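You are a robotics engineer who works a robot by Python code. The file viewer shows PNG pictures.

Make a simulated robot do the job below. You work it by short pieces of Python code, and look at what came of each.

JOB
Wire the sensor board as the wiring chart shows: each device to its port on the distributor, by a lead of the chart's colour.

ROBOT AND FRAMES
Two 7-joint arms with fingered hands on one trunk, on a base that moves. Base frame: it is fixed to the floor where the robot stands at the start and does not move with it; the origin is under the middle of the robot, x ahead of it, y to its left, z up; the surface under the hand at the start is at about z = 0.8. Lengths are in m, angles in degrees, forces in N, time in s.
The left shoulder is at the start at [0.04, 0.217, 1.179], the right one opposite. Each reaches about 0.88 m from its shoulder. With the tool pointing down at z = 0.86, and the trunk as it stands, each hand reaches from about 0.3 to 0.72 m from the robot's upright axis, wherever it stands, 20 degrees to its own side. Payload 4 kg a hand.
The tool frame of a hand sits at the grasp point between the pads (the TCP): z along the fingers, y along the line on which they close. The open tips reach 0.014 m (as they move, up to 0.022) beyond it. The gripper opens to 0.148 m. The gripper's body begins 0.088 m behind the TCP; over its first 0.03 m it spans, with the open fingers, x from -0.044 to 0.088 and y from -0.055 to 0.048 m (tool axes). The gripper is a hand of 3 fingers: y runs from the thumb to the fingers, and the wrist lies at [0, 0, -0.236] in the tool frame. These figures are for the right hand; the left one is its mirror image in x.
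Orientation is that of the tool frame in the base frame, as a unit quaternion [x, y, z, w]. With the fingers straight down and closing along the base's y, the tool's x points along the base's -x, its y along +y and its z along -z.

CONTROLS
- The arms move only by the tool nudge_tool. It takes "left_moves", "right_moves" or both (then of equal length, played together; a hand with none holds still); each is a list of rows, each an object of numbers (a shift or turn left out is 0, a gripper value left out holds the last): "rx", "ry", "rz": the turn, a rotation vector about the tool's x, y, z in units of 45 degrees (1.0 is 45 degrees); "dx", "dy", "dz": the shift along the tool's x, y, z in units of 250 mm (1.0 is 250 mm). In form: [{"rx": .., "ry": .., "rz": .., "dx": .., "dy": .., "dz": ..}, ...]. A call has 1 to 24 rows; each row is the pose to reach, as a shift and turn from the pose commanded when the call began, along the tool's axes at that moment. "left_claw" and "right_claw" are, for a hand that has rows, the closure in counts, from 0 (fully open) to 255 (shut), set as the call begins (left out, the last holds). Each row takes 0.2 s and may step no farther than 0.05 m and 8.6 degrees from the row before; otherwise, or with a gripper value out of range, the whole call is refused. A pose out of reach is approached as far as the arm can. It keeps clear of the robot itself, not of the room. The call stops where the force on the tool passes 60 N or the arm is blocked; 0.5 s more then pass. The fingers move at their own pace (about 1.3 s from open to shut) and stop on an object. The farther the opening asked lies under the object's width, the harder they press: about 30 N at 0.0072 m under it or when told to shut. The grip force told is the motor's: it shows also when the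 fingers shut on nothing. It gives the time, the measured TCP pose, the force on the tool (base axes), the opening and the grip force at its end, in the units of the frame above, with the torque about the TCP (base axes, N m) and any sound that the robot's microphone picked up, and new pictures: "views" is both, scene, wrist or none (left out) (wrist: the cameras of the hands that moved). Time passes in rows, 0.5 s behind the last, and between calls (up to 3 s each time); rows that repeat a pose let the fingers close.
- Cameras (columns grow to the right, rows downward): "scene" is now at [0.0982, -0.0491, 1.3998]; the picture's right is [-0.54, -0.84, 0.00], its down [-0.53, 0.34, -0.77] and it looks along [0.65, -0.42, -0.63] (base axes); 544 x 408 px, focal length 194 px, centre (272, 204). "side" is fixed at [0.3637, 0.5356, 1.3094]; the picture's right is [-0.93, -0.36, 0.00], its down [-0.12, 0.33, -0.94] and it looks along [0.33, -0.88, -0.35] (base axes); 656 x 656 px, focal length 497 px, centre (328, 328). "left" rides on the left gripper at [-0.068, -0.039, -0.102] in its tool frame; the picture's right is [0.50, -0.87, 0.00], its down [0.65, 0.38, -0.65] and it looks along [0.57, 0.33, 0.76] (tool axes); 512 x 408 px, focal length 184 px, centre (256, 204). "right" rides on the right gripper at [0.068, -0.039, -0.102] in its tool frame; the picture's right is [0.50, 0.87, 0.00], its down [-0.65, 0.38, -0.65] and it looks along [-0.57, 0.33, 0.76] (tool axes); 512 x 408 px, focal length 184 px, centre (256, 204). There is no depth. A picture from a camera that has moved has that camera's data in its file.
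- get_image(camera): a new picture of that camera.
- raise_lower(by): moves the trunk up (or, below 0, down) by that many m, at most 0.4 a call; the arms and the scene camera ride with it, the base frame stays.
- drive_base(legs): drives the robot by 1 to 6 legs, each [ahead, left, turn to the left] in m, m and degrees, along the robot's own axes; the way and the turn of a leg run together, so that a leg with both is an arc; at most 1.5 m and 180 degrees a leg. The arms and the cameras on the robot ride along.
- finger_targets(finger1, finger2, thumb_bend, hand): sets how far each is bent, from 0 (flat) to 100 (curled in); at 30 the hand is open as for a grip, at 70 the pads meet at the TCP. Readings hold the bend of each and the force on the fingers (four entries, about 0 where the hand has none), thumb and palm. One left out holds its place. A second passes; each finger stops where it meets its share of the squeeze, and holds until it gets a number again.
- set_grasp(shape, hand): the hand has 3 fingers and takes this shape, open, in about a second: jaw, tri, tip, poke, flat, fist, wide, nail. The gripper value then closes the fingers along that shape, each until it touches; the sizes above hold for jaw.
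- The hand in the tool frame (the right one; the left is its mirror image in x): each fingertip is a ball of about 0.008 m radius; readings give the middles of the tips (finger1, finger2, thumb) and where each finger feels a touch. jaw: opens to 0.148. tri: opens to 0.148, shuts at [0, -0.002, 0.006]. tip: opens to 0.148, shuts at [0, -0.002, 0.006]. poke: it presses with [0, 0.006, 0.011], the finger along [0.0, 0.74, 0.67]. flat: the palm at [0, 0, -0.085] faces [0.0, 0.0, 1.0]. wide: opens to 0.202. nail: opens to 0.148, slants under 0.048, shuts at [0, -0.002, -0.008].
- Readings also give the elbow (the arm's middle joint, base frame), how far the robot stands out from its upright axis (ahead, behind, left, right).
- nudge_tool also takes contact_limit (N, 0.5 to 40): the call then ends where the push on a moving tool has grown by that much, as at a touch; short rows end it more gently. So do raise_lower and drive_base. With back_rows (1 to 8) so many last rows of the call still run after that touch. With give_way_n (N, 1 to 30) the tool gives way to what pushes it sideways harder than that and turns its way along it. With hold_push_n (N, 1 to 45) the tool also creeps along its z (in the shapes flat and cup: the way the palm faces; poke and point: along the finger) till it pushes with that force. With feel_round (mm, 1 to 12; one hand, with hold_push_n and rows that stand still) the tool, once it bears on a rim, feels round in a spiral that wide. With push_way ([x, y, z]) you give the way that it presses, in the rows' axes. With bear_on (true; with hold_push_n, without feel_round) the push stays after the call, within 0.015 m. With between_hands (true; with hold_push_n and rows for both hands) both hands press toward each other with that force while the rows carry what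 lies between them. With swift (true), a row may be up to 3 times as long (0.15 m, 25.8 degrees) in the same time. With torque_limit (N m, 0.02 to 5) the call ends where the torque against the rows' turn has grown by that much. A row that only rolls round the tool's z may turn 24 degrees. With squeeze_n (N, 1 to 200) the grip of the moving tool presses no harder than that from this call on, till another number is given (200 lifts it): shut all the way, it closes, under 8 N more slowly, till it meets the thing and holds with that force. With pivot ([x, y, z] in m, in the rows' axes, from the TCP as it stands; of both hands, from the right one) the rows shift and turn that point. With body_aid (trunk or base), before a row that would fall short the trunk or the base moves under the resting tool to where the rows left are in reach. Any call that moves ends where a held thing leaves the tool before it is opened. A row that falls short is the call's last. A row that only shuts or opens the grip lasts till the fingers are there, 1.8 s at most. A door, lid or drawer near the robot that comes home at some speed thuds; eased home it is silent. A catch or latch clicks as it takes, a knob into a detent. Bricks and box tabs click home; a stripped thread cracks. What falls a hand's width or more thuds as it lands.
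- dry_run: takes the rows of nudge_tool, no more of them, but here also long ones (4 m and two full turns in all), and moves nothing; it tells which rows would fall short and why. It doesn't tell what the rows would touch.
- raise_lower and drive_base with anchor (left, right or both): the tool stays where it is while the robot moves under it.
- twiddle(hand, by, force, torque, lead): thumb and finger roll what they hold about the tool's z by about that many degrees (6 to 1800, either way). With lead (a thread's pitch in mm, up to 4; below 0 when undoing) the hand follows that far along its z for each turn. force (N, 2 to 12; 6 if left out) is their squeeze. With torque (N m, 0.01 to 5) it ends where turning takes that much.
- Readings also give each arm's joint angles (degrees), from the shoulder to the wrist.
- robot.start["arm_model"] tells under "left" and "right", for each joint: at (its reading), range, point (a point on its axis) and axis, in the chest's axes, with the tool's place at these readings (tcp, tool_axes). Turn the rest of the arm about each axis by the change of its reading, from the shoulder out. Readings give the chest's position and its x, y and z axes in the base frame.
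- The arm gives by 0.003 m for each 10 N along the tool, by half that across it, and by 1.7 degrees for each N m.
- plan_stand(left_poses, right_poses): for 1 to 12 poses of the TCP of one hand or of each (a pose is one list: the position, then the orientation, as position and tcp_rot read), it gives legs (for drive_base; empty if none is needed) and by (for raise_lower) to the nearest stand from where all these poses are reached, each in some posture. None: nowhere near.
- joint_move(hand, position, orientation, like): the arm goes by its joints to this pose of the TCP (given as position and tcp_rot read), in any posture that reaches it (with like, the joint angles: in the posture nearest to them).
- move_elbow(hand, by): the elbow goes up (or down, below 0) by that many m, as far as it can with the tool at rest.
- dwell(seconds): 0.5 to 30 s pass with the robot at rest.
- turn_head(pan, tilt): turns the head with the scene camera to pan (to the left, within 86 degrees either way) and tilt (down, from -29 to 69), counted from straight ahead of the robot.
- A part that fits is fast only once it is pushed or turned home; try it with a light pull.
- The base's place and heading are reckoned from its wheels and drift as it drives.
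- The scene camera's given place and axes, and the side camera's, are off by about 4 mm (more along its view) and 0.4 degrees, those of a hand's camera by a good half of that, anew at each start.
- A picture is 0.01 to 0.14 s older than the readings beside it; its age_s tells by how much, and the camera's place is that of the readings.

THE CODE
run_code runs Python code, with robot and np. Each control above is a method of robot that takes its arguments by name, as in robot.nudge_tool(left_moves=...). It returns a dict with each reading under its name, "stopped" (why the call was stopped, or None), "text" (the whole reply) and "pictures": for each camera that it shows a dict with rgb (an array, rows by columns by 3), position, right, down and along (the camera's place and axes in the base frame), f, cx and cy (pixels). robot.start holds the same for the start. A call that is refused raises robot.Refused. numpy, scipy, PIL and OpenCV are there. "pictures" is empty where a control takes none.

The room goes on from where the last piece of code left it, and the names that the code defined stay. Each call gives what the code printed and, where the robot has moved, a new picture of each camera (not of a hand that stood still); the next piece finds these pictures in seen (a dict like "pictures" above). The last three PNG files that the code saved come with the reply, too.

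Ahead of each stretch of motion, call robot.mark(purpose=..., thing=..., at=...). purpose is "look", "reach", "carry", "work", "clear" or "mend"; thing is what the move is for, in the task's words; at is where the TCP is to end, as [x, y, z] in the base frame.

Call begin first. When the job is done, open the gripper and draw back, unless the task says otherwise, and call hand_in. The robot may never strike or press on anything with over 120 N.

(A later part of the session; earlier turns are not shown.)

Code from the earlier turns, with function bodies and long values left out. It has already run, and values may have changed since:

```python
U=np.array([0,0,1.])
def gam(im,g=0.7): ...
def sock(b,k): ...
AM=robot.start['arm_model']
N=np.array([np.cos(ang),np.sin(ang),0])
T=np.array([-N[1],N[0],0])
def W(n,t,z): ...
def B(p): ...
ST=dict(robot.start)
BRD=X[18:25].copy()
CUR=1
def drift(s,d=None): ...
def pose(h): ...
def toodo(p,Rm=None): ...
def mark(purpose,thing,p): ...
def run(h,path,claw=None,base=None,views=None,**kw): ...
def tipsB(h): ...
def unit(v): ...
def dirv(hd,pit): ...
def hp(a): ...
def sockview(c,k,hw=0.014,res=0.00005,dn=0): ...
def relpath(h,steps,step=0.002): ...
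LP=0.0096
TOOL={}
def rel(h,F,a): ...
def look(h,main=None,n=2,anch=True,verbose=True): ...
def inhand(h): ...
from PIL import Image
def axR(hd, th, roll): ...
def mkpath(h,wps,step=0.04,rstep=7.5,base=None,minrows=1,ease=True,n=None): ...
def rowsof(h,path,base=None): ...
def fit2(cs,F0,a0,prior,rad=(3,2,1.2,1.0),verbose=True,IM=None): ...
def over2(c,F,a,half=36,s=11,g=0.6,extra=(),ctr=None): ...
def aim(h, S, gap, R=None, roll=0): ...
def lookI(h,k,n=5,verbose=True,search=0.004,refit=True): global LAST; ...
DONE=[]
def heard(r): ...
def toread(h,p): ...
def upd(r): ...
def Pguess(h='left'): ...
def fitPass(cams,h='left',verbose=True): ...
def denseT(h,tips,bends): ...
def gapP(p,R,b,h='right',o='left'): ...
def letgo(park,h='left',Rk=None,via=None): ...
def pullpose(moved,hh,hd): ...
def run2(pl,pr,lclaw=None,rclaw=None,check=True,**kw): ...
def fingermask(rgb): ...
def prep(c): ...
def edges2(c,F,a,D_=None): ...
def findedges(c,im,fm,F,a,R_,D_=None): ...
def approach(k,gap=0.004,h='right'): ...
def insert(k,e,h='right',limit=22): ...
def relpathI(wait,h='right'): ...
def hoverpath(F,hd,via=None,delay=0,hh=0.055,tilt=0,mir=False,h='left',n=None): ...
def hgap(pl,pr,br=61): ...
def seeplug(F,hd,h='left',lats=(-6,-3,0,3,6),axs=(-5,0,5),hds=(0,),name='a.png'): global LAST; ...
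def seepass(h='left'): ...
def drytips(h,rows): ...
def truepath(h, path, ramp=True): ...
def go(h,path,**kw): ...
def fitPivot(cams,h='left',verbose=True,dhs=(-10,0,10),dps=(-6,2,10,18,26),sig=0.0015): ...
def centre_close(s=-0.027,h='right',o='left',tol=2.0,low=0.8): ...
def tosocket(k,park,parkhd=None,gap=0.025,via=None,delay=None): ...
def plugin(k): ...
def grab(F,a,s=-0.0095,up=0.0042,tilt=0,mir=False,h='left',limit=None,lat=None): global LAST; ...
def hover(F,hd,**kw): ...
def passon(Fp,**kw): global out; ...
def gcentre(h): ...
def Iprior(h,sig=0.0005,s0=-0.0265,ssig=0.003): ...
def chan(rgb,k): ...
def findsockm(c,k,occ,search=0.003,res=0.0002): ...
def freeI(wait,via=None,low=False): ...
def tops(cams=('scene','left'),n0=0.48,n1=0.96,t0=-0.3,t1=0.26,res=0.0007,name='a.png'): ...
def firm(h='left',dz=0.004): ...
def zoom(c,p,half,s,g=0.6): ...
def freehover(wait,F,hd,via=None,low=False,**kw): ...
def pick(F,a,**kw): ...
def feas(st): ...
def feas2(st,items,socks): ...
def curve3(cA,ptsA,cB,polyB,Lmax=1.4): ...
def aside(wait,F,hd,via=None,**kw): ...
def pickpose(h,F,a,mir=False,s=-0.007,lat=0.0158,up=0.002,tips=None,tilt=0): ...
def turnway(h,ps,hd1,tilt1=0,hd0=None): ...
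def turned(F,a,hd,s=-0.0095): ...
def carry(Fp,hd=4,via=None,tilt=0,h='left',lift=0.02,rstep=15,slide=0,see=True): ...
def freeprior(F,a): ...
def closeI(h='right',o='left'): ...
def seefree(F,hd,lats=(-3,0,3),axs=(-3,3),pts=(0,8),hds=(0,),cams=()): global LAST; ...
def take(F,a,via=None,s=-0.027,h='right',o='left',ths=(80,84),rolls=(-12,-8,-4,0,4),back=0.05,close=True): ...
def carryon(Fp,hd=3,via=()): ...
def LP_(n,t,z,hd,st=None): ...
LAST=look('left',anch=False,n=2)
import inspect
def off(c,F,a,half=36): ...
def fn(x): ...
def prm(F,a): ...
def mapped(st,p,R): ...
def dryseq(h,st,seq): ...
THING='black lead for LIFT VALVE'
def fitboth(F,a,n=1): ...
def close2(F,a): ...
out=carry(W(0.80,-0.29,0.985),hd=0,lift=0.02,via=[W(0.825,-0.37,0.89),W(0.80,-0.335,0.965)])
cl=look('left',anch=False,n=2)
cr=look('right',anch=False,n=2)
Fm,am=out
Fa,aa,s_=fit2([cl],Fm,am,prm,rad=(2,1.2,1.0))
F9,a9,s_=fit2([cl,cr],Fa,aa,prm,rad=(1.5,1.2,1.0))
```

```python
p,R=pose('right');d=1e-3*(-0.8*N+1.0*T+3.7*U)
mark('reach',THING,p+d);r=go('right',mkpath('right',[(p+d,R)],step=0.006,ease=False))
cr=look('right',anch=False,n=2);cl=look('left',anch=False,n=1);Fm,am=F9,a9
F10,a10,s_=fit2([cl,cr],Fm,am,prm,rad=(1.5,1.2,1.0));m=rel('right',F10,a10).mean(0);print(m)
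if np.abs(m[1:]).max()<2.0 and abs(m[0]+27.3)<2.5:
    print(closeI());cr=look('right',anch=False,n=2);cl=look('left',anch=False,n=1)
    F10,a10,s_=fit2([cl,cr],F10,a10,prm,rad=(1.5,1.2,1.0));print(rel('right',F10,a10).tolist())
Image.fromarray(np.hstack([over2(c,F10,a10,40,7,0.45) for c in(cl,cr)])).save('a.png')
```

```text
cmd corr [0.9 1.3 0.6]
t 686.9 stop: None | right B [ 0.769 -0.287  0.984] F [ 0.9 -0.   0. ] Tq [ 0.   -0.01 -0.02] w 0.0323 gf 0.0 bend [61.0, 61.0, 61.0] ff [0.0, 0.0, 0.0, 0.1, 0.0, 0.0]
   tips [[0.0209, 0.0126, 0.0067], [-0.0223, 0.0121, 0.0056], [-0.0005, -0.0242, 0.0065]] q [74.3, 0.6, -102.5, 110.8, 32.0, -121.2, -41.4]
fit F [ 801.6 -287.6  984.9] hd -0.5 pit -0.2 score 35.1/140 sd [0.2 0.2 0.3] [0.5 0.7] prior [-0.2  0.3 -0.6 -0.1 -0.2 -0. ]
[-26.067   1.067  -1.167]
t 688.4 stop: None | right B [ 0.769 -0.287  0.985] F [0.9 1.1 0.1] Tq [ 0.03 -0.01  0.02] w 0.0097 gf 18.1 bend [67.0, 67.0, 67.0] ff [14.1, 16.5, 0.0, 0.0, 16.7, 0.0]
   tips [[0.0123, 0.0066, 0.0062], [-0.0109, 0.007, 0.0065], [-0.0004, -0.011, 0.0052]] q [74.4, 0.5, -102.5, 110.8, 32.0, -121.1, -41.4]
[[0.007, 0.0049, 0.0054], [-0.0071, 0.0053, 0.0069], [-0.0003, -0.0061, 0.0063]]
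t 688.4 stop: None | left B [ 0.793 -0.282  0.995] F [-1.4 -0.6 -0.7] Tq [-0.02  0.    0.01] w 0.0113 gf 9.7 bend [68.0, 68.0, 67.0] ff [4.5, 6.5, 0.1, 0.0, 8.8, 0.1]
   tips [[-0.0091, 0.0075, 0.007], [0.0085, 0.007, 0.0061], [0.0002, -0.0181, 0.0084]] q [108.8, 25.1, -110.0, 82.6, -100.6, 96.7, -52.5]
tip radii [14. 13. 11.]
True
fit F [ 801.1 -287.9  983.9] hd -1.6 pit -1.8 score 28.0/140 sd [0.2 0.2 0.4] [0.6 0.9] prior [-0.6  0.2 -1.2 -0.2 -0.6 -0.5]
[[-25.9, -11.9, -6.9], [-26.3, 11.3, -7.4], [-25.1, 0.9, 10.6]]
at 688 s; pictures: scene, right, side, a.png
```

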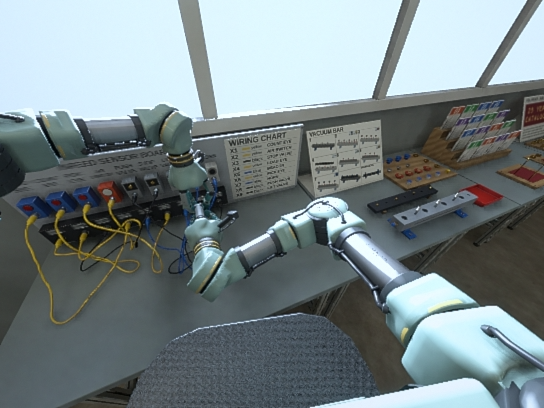

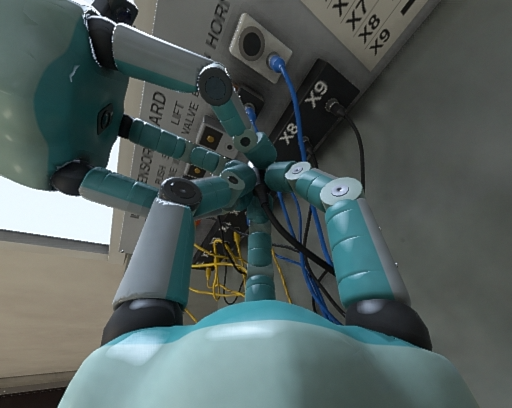

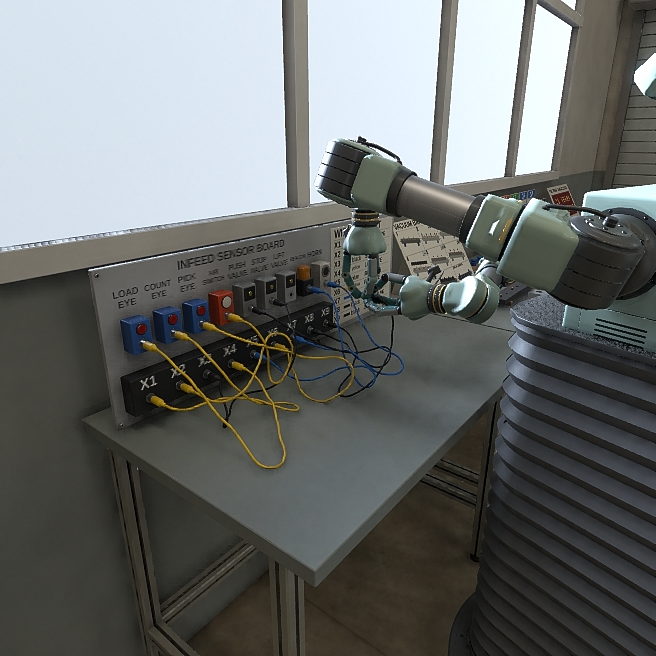

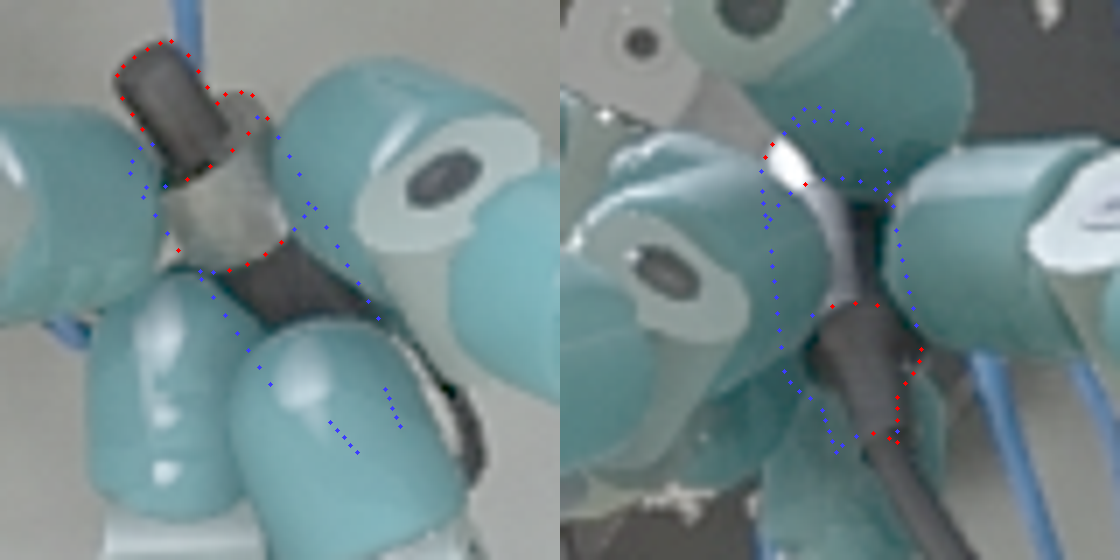

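```python
e=tosocket('LIFT',W(0.70,-0.09,1.14),via=[(W(0.805,-0.245,0.987),axR(0,80,0))]);print(e)
```

```text
t 691.4 stop: None | left B [ 0.799 -0.279  1.023] F [ 0.1 -0.4 -0.7] Tq [0.01 0.03 0.  ] w 0.0236 gf 0.1 bend [69.0, 69.0, 57.0] ff [0.0, 0.0, 0.1, 0.1, 0.0, 0.0]
   tips [[-0.0083, 0.0052, 0.0056], [0.0089, 0.0037, 0.0067], [-0.0003, -0.033, 0.0064]] q [111.7, 24.6, -110.2, 79.7, -99.2, 100.0, -56.6]
fit F [ 802.5 -288.9  981.9] hd -4.0 pit -1.5 score 30.5/72 sd [0.6 0.2 0.3] [0.5 0.5] prior [-0.5 -0.9 -0.4]
  in tool: F [ 2.  -1.9 33.1] a [ 0.068 -0.129  0.989] tip [ 2.6 -3.1 42.6]
cmd corr [ 1.2  0.7 -1.1]
delay 2 gap 26 {'dist': 75.5, 'dev': 46.0, 'plate': 86.0, 'table': 141.8}
t 694.0 stop: None | left B [ 0.701 -0.092  1.139] F [ 0.1 -0.8 -0.5] Tq [-0.01  0.01  0.01] w 0.0236 gf 0.2 bend [69.0, 69.0, 57.0] ff [0.0, 0.0, 0.2, 0.0, 0.0, 0.0]
   tips [[-0.0083, 0.0052, 0.0056], [0.0089, 0.0037, 0.0067], [-0.0003, -0.033, 0.0064]] q [136.9, 52.3, -115.6, 104.8, -99.9, 117.7, -67.9]
t 694.0 stop: None | right B [ 0.892 -0.221  0.971] F [ 0.   0.  -0.1] Tq [0.02 0.04 0.01] w 0.0092 gf 18.1 bend [68.0, 67.0, 68.0] ff [17.1, 18.0, 0.1, 0.1, 16.6, 0.0]
   tips [[0.0119, 0.0064, 0.0054], [-0.0105, 0.0065, 0.0057], [-0.0005, -0.0119, 0.0061]] q [81.8, -13.0, -111.1, 74.5, 21.9, -83.6, -46.8]
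fit F [ 924.1 -223.7  970.7] hd 1.4 pit -2.4 score 22.6/72 sd [0.7 0.2 0.4] [0.5 0.5] prior [-1.  -1.9  0.2]
  in tool: F [ 2.3 -1.3 31.6] a [ 0.037 -0.088  0.995] tip [ 2.7 -2.1 41.2]
anchor LIFT(0.98 -1.2 0.8) shift [-0.6  0.9 -0.6]
tip-socket [-25.9  -2.   -0.5] hd,pit [ 1.4 -2.4]
[-25.863  -1.96   -0.505]
at 694 s; pictures: scene, right, left, side, c.png, b.png
```

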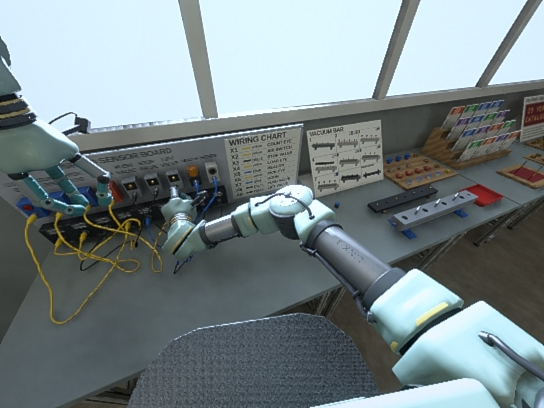

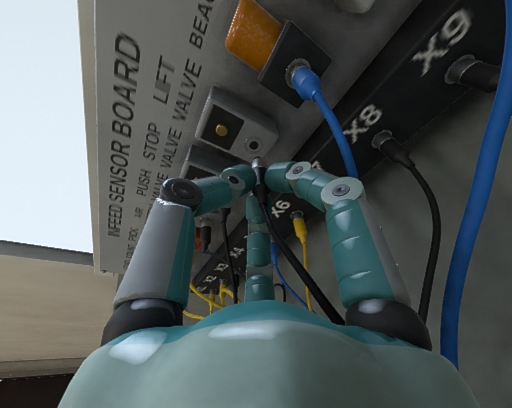

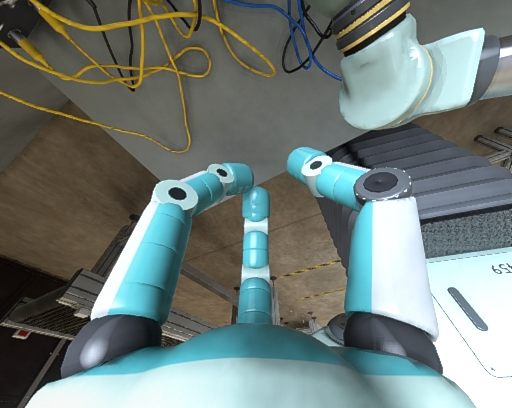

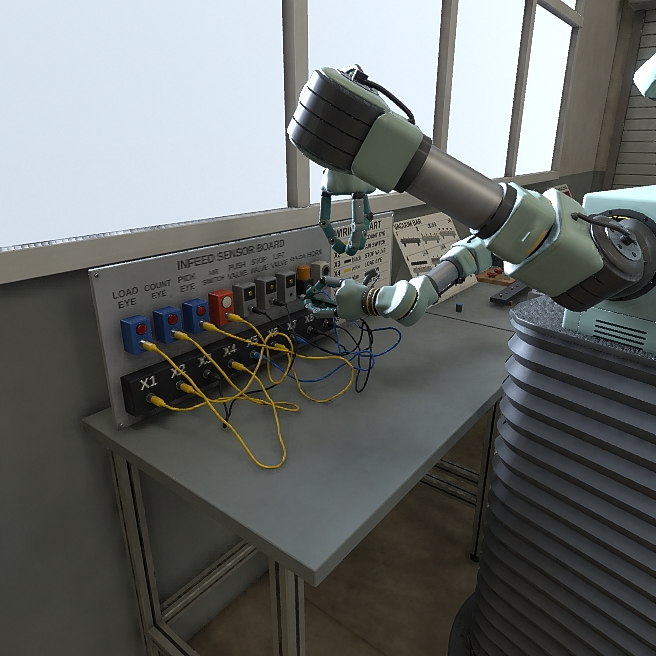

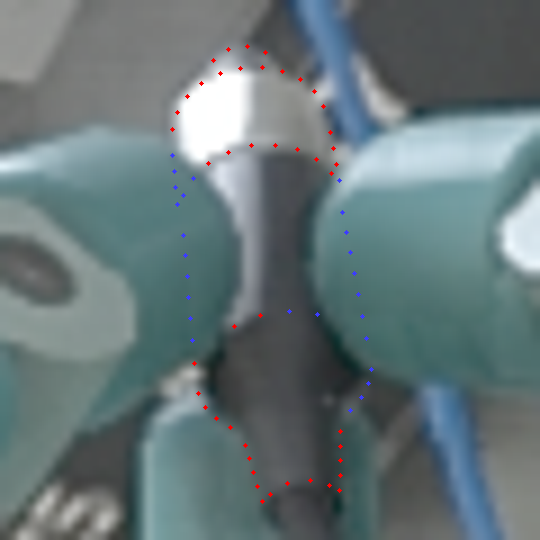

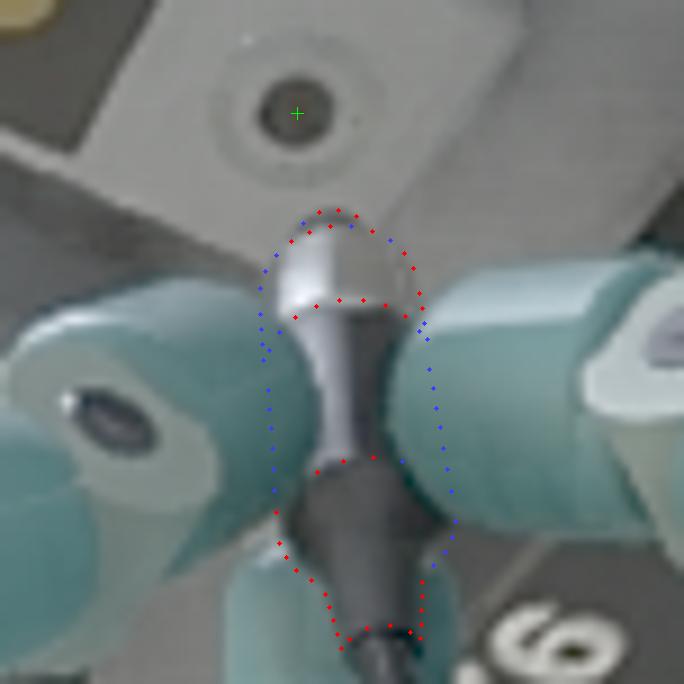

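```python
print(plugin('LIFT'),DONE)
```

```text
t 695.5 stop: None | right B [ 0.913 -0.218  0.971] F [ 0.4  0.1 -0.3] Tq [ 0.   -0.01  0.  ] w 0.0092 gf 17.3 bend [68.0, 67.0, 68.0] ff [17.1, 17.8, 0.0, 0.0, 16.6, 0.1]
   tips [[0.0119, 0.0064, 0.0054], [-0.0105, 0.0065, 0.0057], [-0.0005, -0.0119, 0.0061]] q [80.7, -16.4, -113.3, 65.5, 18.5, -79.2, -45.5]
anchor LIFT(0.88 -0.2 -0.6) shift [0.1 0.2 0.6]
tip-socket [-5.1  0.7  0.1] hd,pit [ 0.3 -0.2]
t 697.6 stop: stopped in row 8 (right hand): the force on the tool changed by as much as was asked; the commanded pose now lies on the row's line, as far along as the tool got | right B [ 0.917 -0.213  0.97 ] F [-7.5 -2.1  1.9] Tq [ 0.02 -0.   -0.1 ] w 0.0104 gf 25.2 bend [68.0, 67.0, 68.0] ff [26.8, 22.5, 0.0, 0.0, 26.4, 0.1]
   tips [[0.0119, 0.0072, 0.0043], [-0.0122, 0.0057, 0.0062], [-0.0001, -0.0102, 0.0049]] q [80.4, -17.4, -113.3, 63.1, 18.0, -77.2, -46.3]
[]
anchor LIFT(0.88 1.4 -0.2) shift [ 0.5 -1.1 -0. ]
tip-socket [-0.   4.8 -0.8] hd,pit [ 0.4 -0.3]
False ['X1', 'X3', 'X4', 'COUNT', 'X2', 'AIR', 'LOAD', 'X5', 'X7', 'X9', 'HORN', 'X8', 'BEACON', 'PICK', 'X6', 'PUSH', 'STOP']
at 698 s; pictures: scene, right, side, a.png, b.png
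```

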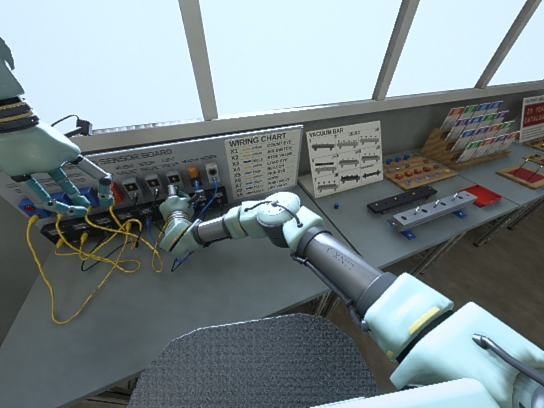

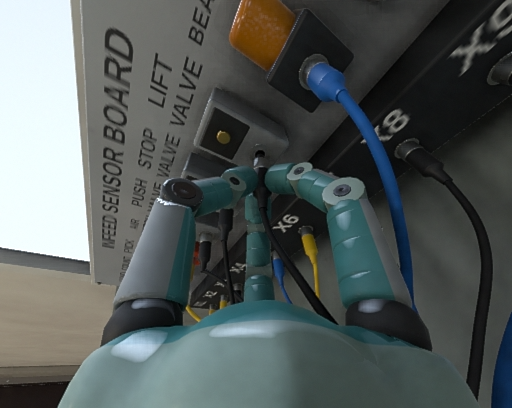

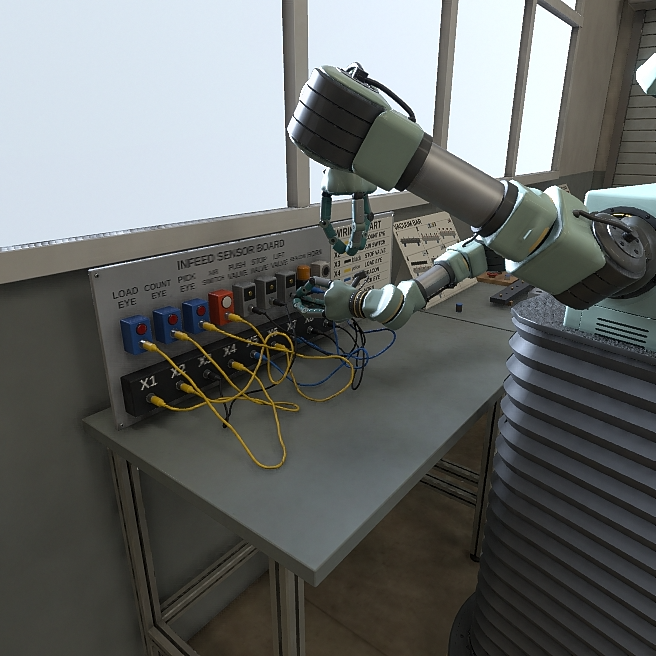

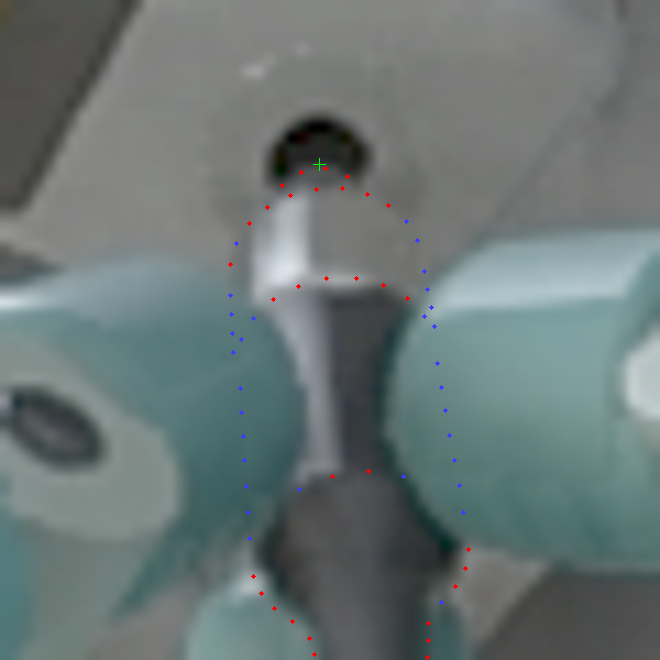

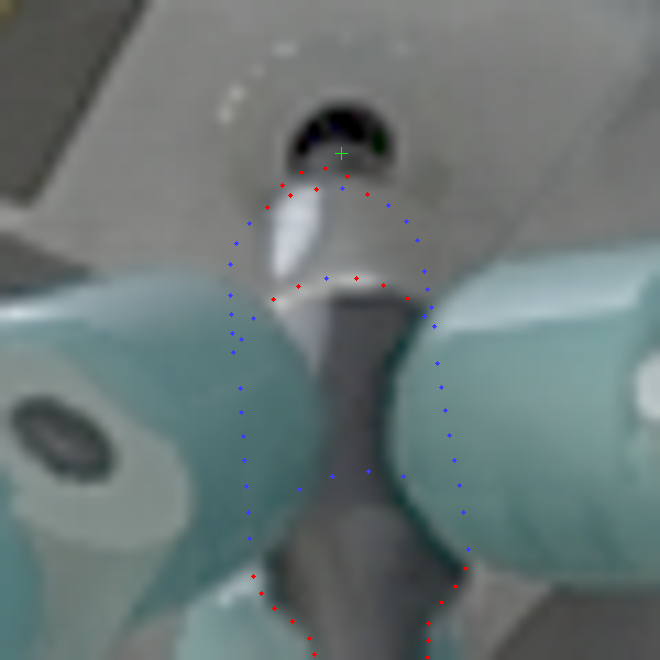

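```python
print(np.array(AM['right']['range']));print(ST['text'] if 'text' in ST else '')
p,R=pose('right')
for d in([0,0,0],[-0.004,-0.004,0],[0.015,-0.004,0],[0.02,-0.004,0]):
    ok,tp_,t=drytips('right',rowsof('right',[(p+W(*d)-W(0,0,0),R)]));po,Ro=toodo(p+W(*d)-W(0,0,0),R)
    print(d,ok,(B(drift(CUR)[0]@(tp_-(po+np.array(ST['right_fingertips'])@Ro.T)).mean(0))*1e3).round(1),t[:150].replace('\n',' | '))
```

```text
[[ -66.  170.]
 [ -23.  147.]
 [-147.  147.]
 [   2.  144.]
 [-164.  164.]
 [-164.  164.]
 [-172.  172.]]
clock: 697.6
left_position: [0.6463, -0.3011, 1.1381]
left_tcp_rot: [0.148, 0.989, -0.003, -0.003]
left_force: [0.3, -0.2, 0.3]
left_torque: [-0.02, -0.07, -0.02]
left_width: 0.0236
left_grasp_force: 0.0
left_shape: fingers
left_bend: [69.0, 69.0, 57.0]
left_finger forces: [0.0, 0.1, 0.1, 0.0, 0.0, 0.1]
left_fingertips: [[-0.0083, 0.0052, 0.0056], [0.0089, 0.0037, 0.0067], [-0.0003, -0.033, 0.0064]]
left_joint angles: [136.4, 52.4, -115.6, 105.0, -100.0, 117.1, -67.7]
left_elbow: [0.5613, -0.0343, 1.336]
right_position: [0.8187, -0.4791, 0.9695]
right_tcp_rot: [-0.454, 0.584, -0.532, 0.413]
right_force: [-7.8, 0.3, 1.9]
right_torque: [0.02, -0.01, -0.1]
right_width: 0.0104
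right_grasp_force: 25.2
right_shape: jaw
right_bend: [68.0, 67.0, 68.0]
right_finger forces: [26.8, 22.5, 0.0, 0.0, 26.4, 0.1]
right_fingertips: [[0.0119, 0.0072, 0.0043], [-0.0122, 0.0057, 0.0062], [-0.0001, -0.0102, 0.0049]]
right_touch: [[0.0073, 0.005, 0.004], [-0.0073, 0.005, 0.0053], [0.0008, -0.0061, 0.0043]]
right_joint angles: [80.4, -17.4, -113.3, 63.1, 18.0, -77.2, -46.3]
right_elbow: [0.4032, -0.602, 1.1026]
right joints allow a turn about the tool's z of: [160.0, -140.0]
trunk travel left (down, up): [-0.339, 0.167]
robot x, y, heading: [0.1223, -0.3425, -30.8]
stands out: [0.685, 0.276, 0.569, 0.284]
chest position: [0.1286, -0.3424, 1.1682]
chest axes: [[0.8583, -0.5132, -0.0034], [0.5132, 0.8583, -0.0016], [0.0038, -0.0004, 1.0]]
head pan, tilt: [-8.0, 42.0]
stopped in row 8 (right hand): the force on the tool changed by as much as was asked; the commanded pose now lies on the row's line, as far along as the tool got
[0, 0, 0] True [ 2.8 -2.1  0.9] every row is in reach | right fingertips at the last pose, as now bent (base frame): [[0.821, -0.494, 0.963], [0.829, -0.472, 0.964], [0.827, -0.483, 0.
[-0.004, -0.004, 0] True [ 3.  -1.7  0.9] every row is in reach | right fingertips at the last pose, as now bent (base frame): [[0.817, -0.496, 0.963], [0.824, -0.474, 0.964], [0.822, -0.486, 0.
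[0.015, -0.004, 0] True [ 2.9 -2.2  0.9] every row is in reach | right fingertips at the last pose, as now bent (base frame): [[0.835, -0.502, 0.963], [0.842, -0.48, 0.964], [0.84, -0.492, 0.98
[0.02, -0.004, 0] True [ 2.7 -1.8  0.9] every row is in reach | right fingertips at the last pose, as now bent (base frame): [[0.839, -0.503, 0.963], [0.847, -0.481, 0.964], [0.845, -0.493, 0.
at 701 s; pictures: scene, side
```

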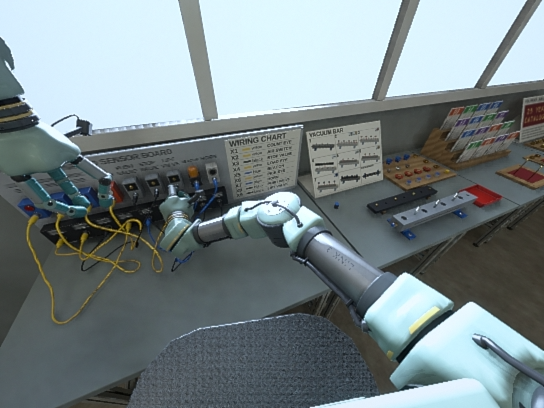

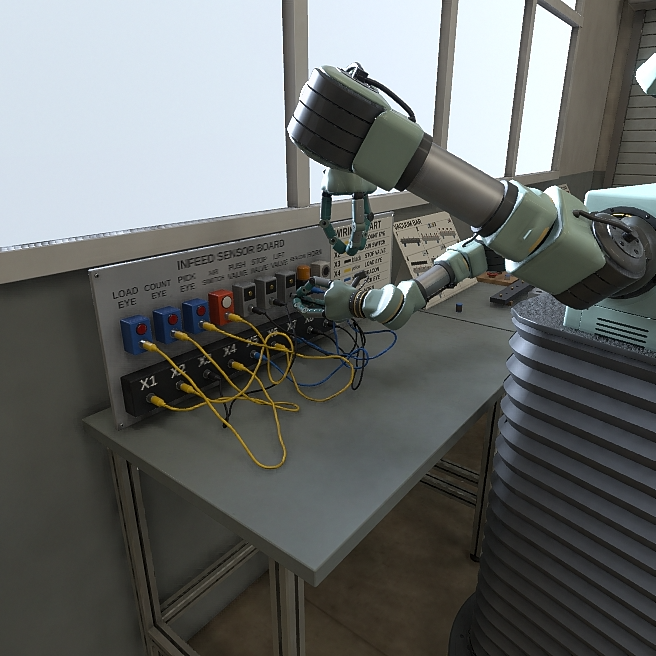

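```python
p,R=pose('right');mark('mend',THING,p-0.004*N-0.004*T)
r=run('right',[(p-0.0045*N-0.0005*T,R),(p-0.0068*N-0.0025*T,R)])
e=lookI('right','LIFT',n=5,search=0.005);F,a=inhand('right')
Image.fromarray(over2(LAST,F,a,30,11,0.45,extra=[sock(BRD,'LIFT')],ctr=F-0.008*a)).save('a.png')
def cmdoff(h='right'):
    p,R=pose(h);ok,tp_,t=drytips(h,rowsof(h,[(p,R)]));po,Ro=toodo(p,R)
    return drift(CUR)[0]@(tp_-(po+np.array(ST[h+'_fingertips'])@Ro.T)).mean(0)
print('cmd-measured',(B(cmdoff())*1e3).round(1))
```

```text
t 702.5 stop: None | right B [ 0.914 -0.217  0.97 ] F [ 0.1  0.  -0.6] Tq [-0.02 -0.05  0.04] w 0.0093 gf 17.7 bend [68.0, 67.0, 68.0] ff [17.6, 16.8, 0.0, 0.0, 15.8, 0.1]
   tips [[0.0122, 0.0069, 0.0043], [-0.0109, 0.0064, 0.0056], [-0.0001, -0.0102, 0.0049]] q [80.5, -16.3, -112.8, 65.4, 18.2, -78.7, -46.1]
fit F [ 946.3 -218.7  970.2] hd -0.9 pit -0.0 score 24.2/72 sd [0.7 0.3 0.4] [0.7 0.6] prior [ 0.1 -0.7 -0.1]
  in tool: F [ 2.5 -0.6 32.3] a [ 0.061 -0.093  0.994] tip [ 3.1 -1.5 41.8]
anchor LIFT(0.84 0.4 1.0) shift [-0.1 -0.5 -0.9]
tip-socket [-3.1  1.3 -1. ] hd,pit [-0.9 -0. ]
cmd-measured [-0.3 -0.4  0.9]
at 702 s; pictures: scene, right, side, a.png
```

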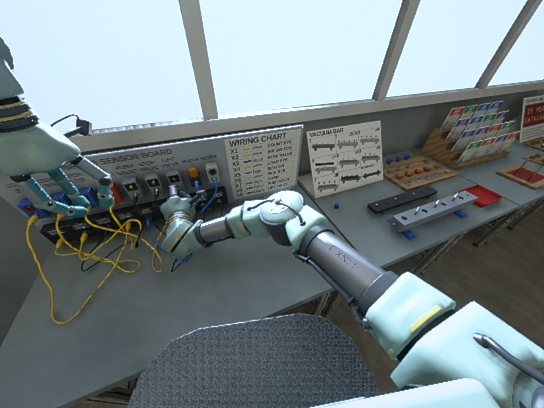

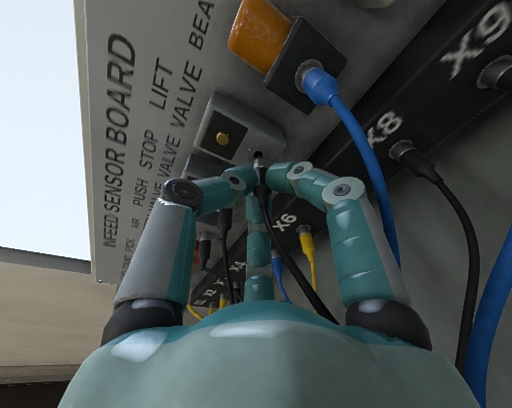

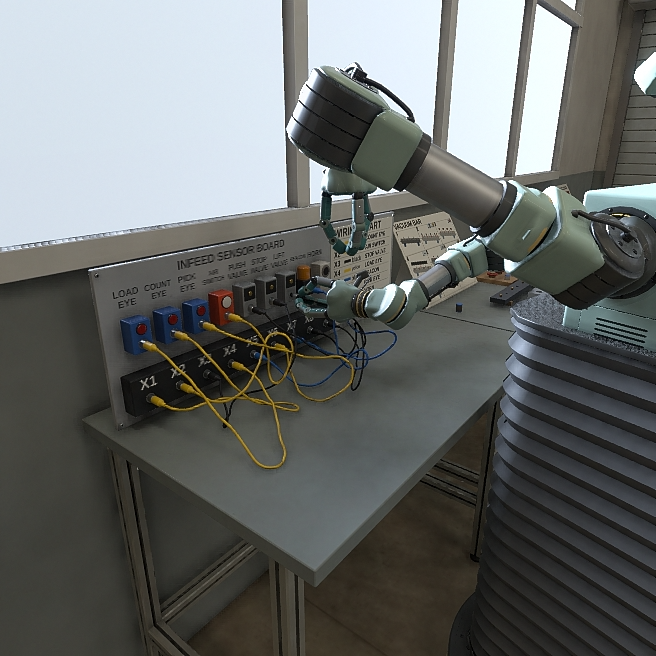

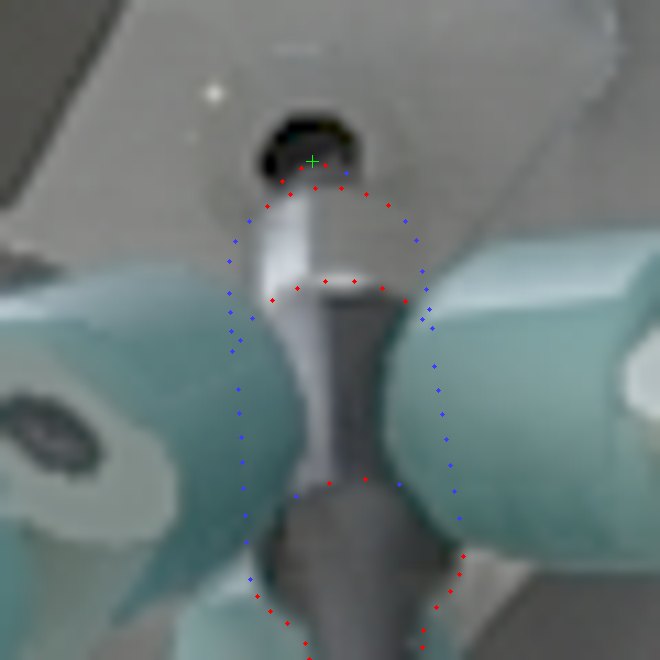

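```python
p,R=pose('right');mark('work','black lead into LIFT VALVE',aim('right',sock(BRD,'LIFT'),-LP)[0])
path=[(p+1e-3*(a_*N+b_*T+c_*U),R) for a_,b_,c_ in[(0.6,-1.2,0.5),(1.6,-1.6,0.7),(3.2,-1.7,0.7),(5.0,-1.7,0.7),(6.5,-1.7,0.7)]]
r=run('right',path,contact_limit=5);print(heard(r))
e=lookI('right','LIFT',n=4,search=0.004,refit=False);F,a=inhand('right')
Image.fromarray(over2(LAST,F,a,30,11,0.45,extra=[sock(BRD,'LIFT')],ctr=F-0.008*a)).save('a.png')
```

```text
t 704.3 stop: stopped in row 5 (right hand): the force on the tool changed by as much as was asked; the commanded pose now lies on the row's line, as far along as the tool got | right B [ 0.918 -0.219  0.972] F [0.6 0.4 0.4] Tq [-0.   -0.03  0.  ] w 0.0093 gf 25.2 bend [68.0, 67.0, 68.0] ff [23.9, 22.3, 0.0, 0.0, 22.3, 0.0]
   tips [[0.0111, 0.0069, 0.0049], [-0.0109, 0.0064, 0.0056], [-0.0001, -0.0102, 0.0049]] q [80.5, -16.3, -112.9, 64.5, 17.8, -77.7, -46.2]
[]
anchor  shift [0. 0. 0.]
tip-socket [ 1.5  0.4 -1.5] hd,pit [-0.8 -0. ]
at 704 s; pictures: scene, side, a.png
```

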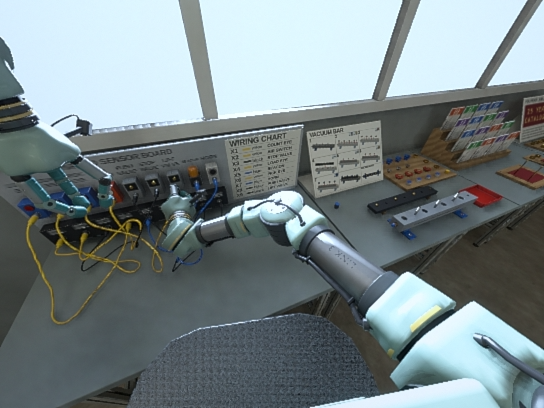

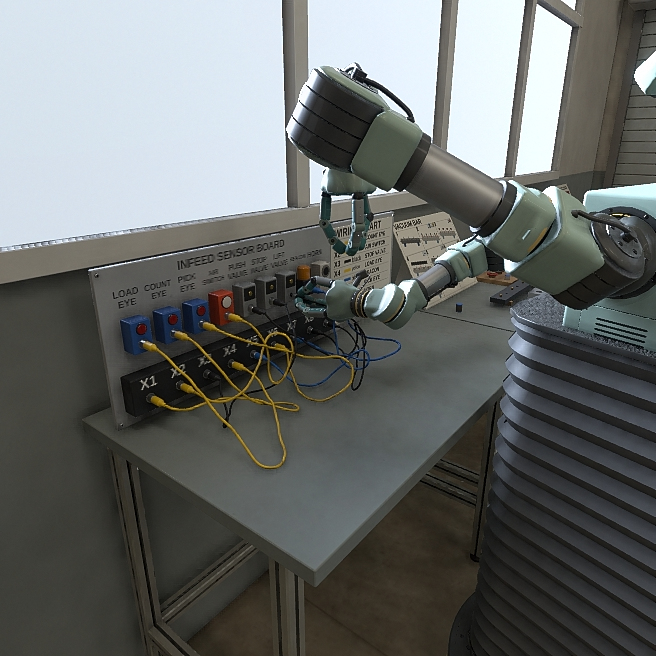

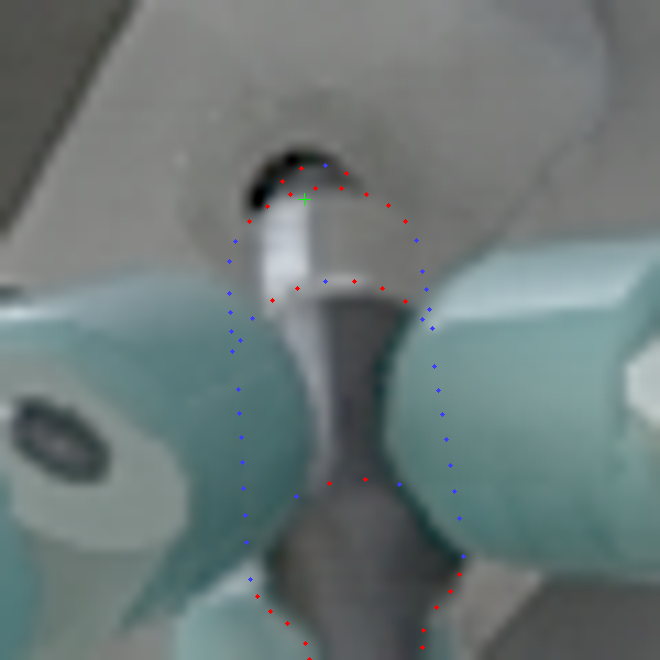

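```python
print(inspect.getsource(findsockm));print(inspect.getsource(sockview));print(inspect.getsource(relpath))
e=lookI('right','LIFT',n=8,search=0.004,refit=True);F,a=inhand('right');c=LAST
S=sock(BRD,'LIFT')
im=sockview(c,'LIFT');print(type(im),getattr(im,'shape',None))
Image.fromarray(over2(c,F,a,20,22,0.4,extra=[S,F+LP*a],ctr=F+0.002*a)).save('a.png')
Image.fromarray(gam(im,0.5) if isinstance(im,np.ndarray) else im).save('b.png')
print('cmd-measured',(B(cmdoff())*1e3).round(1),B(pose('right')[0])*1e3,B(TOOL['right'][0])*1e3)
```

```text
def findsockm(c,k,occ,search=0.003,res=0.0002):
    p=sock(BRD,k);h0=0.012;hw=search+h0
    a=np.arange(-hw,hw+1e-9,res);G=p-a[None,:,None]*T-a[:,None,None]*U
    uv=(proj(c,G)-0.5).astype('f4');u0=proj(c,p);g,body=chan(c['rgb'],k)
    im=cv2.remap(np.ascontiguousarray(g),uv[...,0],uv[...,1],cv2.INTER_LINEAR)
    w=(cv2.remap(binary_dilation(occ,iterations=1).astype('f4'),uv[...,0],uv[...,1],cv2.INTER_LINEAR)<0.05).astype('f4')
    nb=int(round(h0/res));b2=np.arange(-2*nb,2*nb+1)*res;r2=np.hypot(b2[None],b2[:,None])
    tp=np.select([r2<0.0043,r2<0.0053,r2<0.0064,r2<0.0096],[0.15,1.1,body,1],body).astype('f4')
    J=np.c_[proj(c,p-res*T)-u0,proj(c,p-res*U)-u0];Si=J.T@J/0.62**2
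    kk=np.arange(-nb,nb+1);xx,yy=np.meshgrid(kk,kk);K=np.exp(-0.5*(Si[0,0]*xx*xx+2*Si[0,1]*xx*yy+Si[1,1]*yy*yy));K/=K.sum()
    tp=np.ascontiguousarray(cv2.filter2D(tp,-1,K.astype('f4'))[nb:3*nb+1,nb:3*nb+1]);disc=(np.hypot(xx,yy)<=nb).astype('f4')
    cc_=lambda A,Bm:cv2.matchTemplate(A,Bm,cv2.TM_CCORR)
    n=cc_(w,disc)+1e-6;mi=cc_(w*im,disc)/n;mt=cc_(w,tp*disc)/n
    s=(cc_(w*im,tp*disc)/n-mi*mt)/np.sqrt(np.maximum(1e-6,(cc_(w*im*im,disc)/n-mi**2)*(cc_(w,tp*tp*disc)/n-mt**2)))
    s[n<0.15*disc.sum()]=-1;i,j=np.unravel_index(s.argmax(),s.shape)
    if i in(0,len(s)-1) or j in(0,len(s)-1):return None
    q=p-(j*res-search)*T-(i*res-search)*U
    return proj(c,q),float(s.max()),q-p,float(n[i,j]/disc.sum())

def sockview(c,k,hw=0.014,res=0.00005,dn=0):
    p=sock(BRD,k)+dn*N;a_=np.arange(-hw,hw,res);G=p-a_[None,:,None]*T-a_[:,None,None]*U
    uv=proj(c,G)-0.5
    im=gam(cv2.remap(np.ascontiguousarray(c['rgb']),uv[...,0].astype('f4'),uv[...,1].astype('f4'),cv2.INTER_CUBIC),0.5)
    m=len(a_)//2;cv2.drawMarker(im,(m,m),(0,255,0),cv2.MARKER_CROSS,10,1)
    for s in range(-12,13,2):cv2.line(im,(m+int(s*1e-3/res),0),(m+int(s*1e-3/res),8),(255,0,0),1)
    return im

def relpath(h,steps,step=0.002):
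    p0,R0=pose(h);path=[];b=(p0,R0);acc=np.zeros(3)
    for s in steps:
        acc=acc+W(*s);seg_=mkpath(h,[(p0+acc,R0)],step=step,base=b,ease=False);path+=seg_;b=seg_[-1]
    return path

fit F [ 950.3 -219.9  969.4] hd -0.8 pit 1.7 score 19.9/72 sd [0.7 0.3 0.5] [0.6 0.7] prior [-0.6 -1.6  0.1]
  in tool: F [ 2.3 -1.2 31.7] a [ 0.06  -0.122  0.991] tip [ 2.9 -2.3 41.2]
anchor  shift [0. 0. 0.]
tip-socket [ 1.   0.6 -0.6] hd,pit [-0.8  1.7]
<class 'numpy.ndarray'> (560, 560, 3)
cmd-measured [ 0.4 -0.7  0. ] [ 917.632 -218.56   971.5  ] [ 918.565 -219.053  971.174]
at 704 s; pictures: scene, side, a.png, b.png
```

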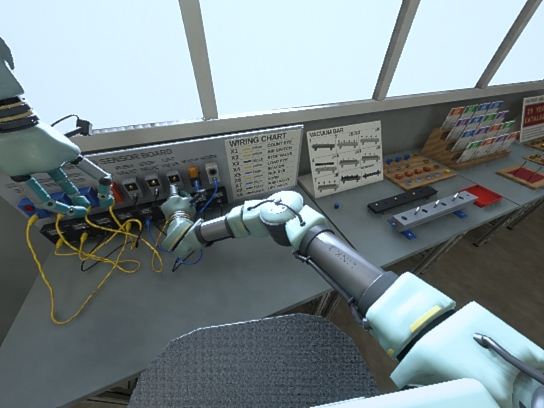

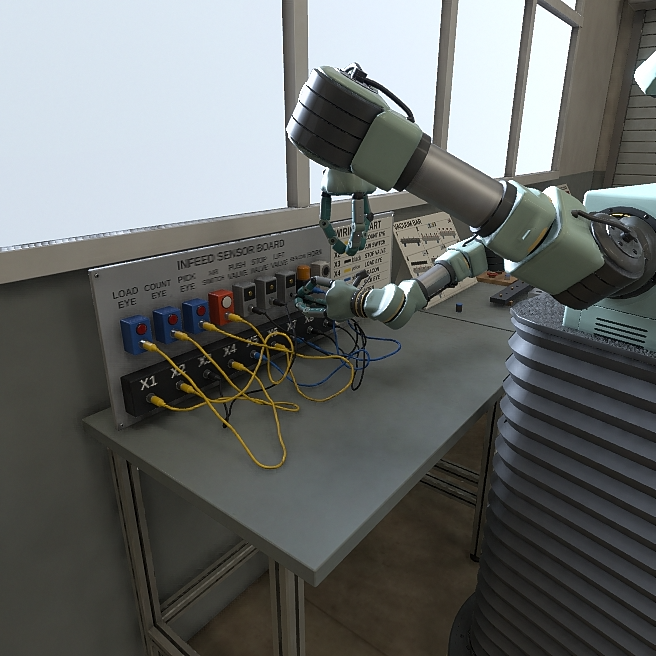

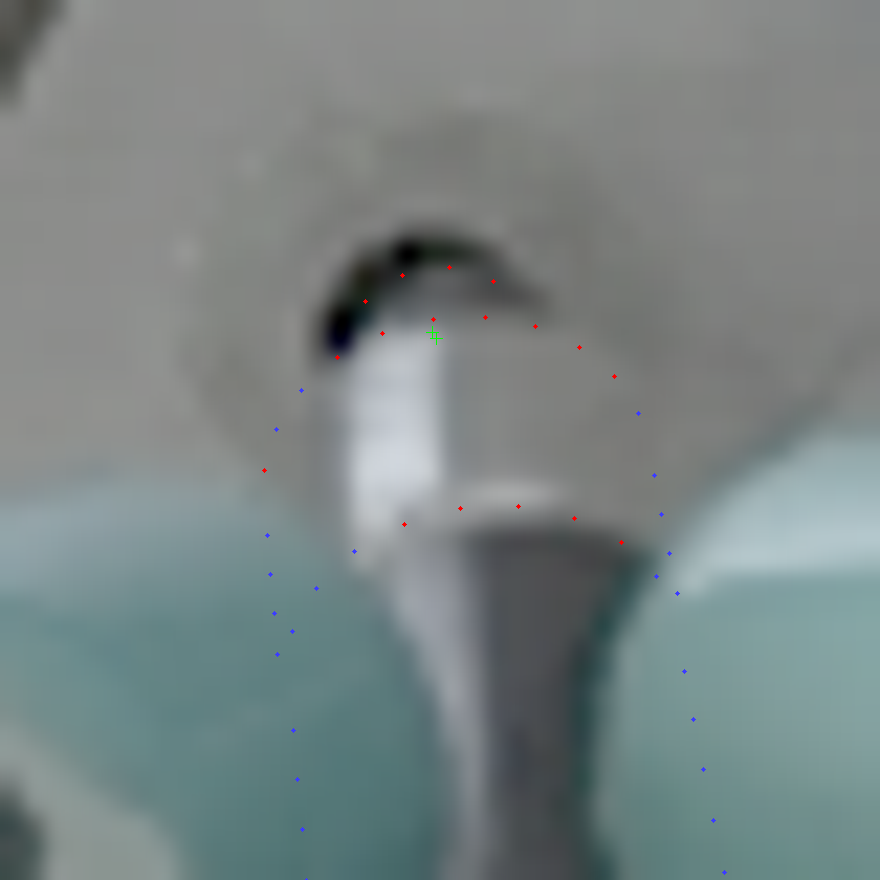

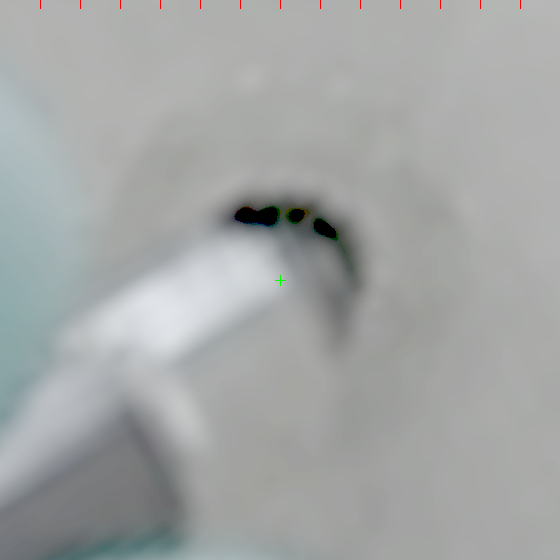

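```python
p,R=pose('right')
path=[(p+1e-3*(a_*N+b_*T+c_*U),R) for a_,b_,c_ in[(-0.8,0,1.0),(0.2,0,1.3),(1.8,0,1.3),(3.5,0,1.3),(5.0,0,1.3)]]
r=run('right',path,contact_limit=7);print(heard(r));adv=(pose('right')[0]-p)@N;print('advance',adv*1e3)
if not r['stopped'] and adv>0.003:
    r=run('right',relpath('right',[(0.0145,0,0)],step=0.003),contact_limit=22);print(heard(r))
    if any('snap' in x for x in heard(r)):DONE.append('LIFT')
e=lookI('right','LIFT',n=4,search=0.004,refit=False);F,a=inhand('right')
Image.fromarray(over2(LAST,F,a,30,11,0.45,extra=[sock(BRD,'LIFT')],ctr=F-0.008*a)).save('a.png');print(len(DONE))
```

```text
t 705.7 stop: None | right B [ 0.92  -0.218  0.973] F [-3.5 -1.1  0.4] Tq [ 0.02  0.01 -0.04] w 0.0102 gf 25.1 bend [68.0, 67.0, 68.0] ff [24.7, 22.4, 0.0, 0.0, 20.7, 0.1]
   tips [[0.0111, 0.0069, 0.0049], [-0.0109, 0.0064, 0.0056], [-0.0001, -0.0102, 0.0049]] q [80.7, -16.7, -113.0, 63.3, 17.8, -76.4, -46.7]
[]
advance 2.50911441287692
anchor LIFT(0.76 1.4 -1.2) shift [ 0.8 -0.9  0.8]
tip-socket [4.2 0.4 2.4] hd,pit [-0.8  1.6]
17
at 706 s; pictures: scene, right, side, a.png
```

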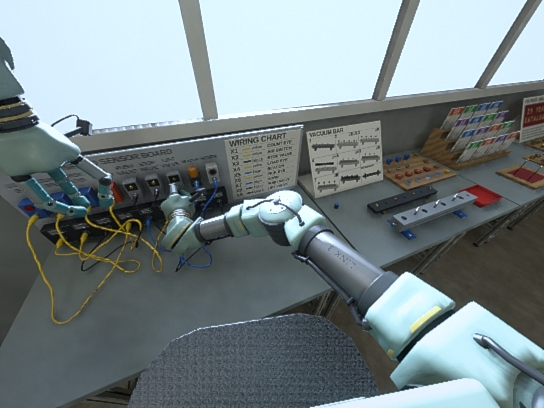

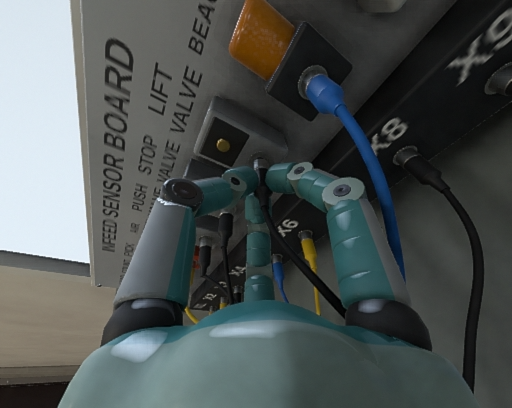

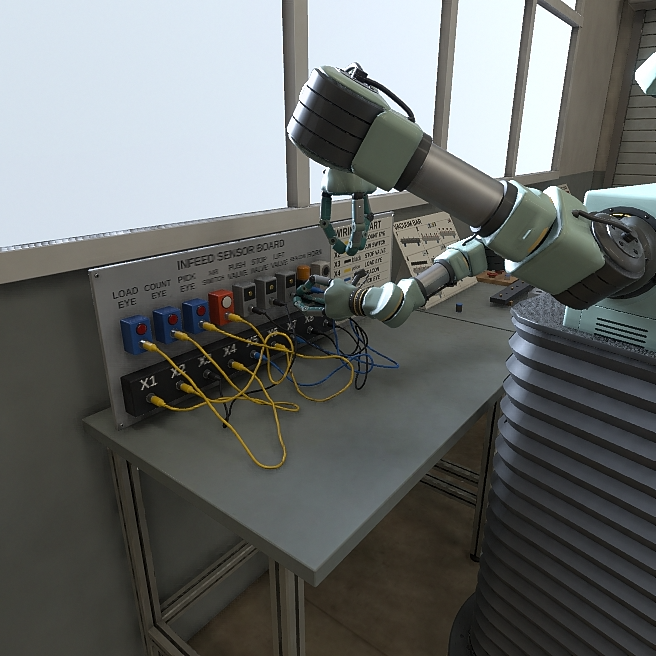

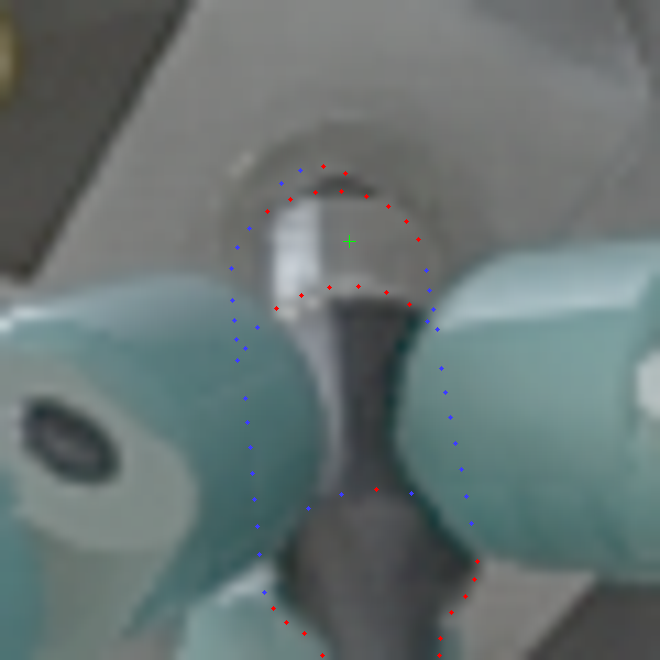

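```python
r=run('right',relpath('right',[(0.0135,0,-0.0004)],step=0.003),contact_limit=20);print(heard(r))
if any('snap' in x for x in heard(r)):DONE.append('LIFT')
c=look('right',anch=False,n=4);F,a=inhand('right');print((B(F+LP*a-sock(BRD,'LIFT'))*1e3).round(1),len(DONE))
Image.fromarray(over2(c,F,a,30,11,0.45,extra=[sock(BRD,'LIFT')],ctr=F-0.008*a)).save('a.png')
```

```text
t 708.0 stop: None | right B [ 0.928 -0.218  0.972] F [-19.9  -3.2   1. ] Tq [-0.01  0.04 -0.06] w 0.0108 gf 25.0 bend [68.0, 68.0, 68.0] ff [29.4, 24.2, 0.1, 0.0, 26.9, 0.1]
   tips [[0.0111, 0.0061, 0.0043], [-0.0109, 0.0064, 0.0056], [0.0005, -0.0092, 0.004]] q [80.5, -18.0, -113.6, 59.2, 17.0, -72.8, -47.4]
['heard: snap']
[11.3  1.7  1.1] 18
at 708 s; pictures: scene, right, side, a.png
```

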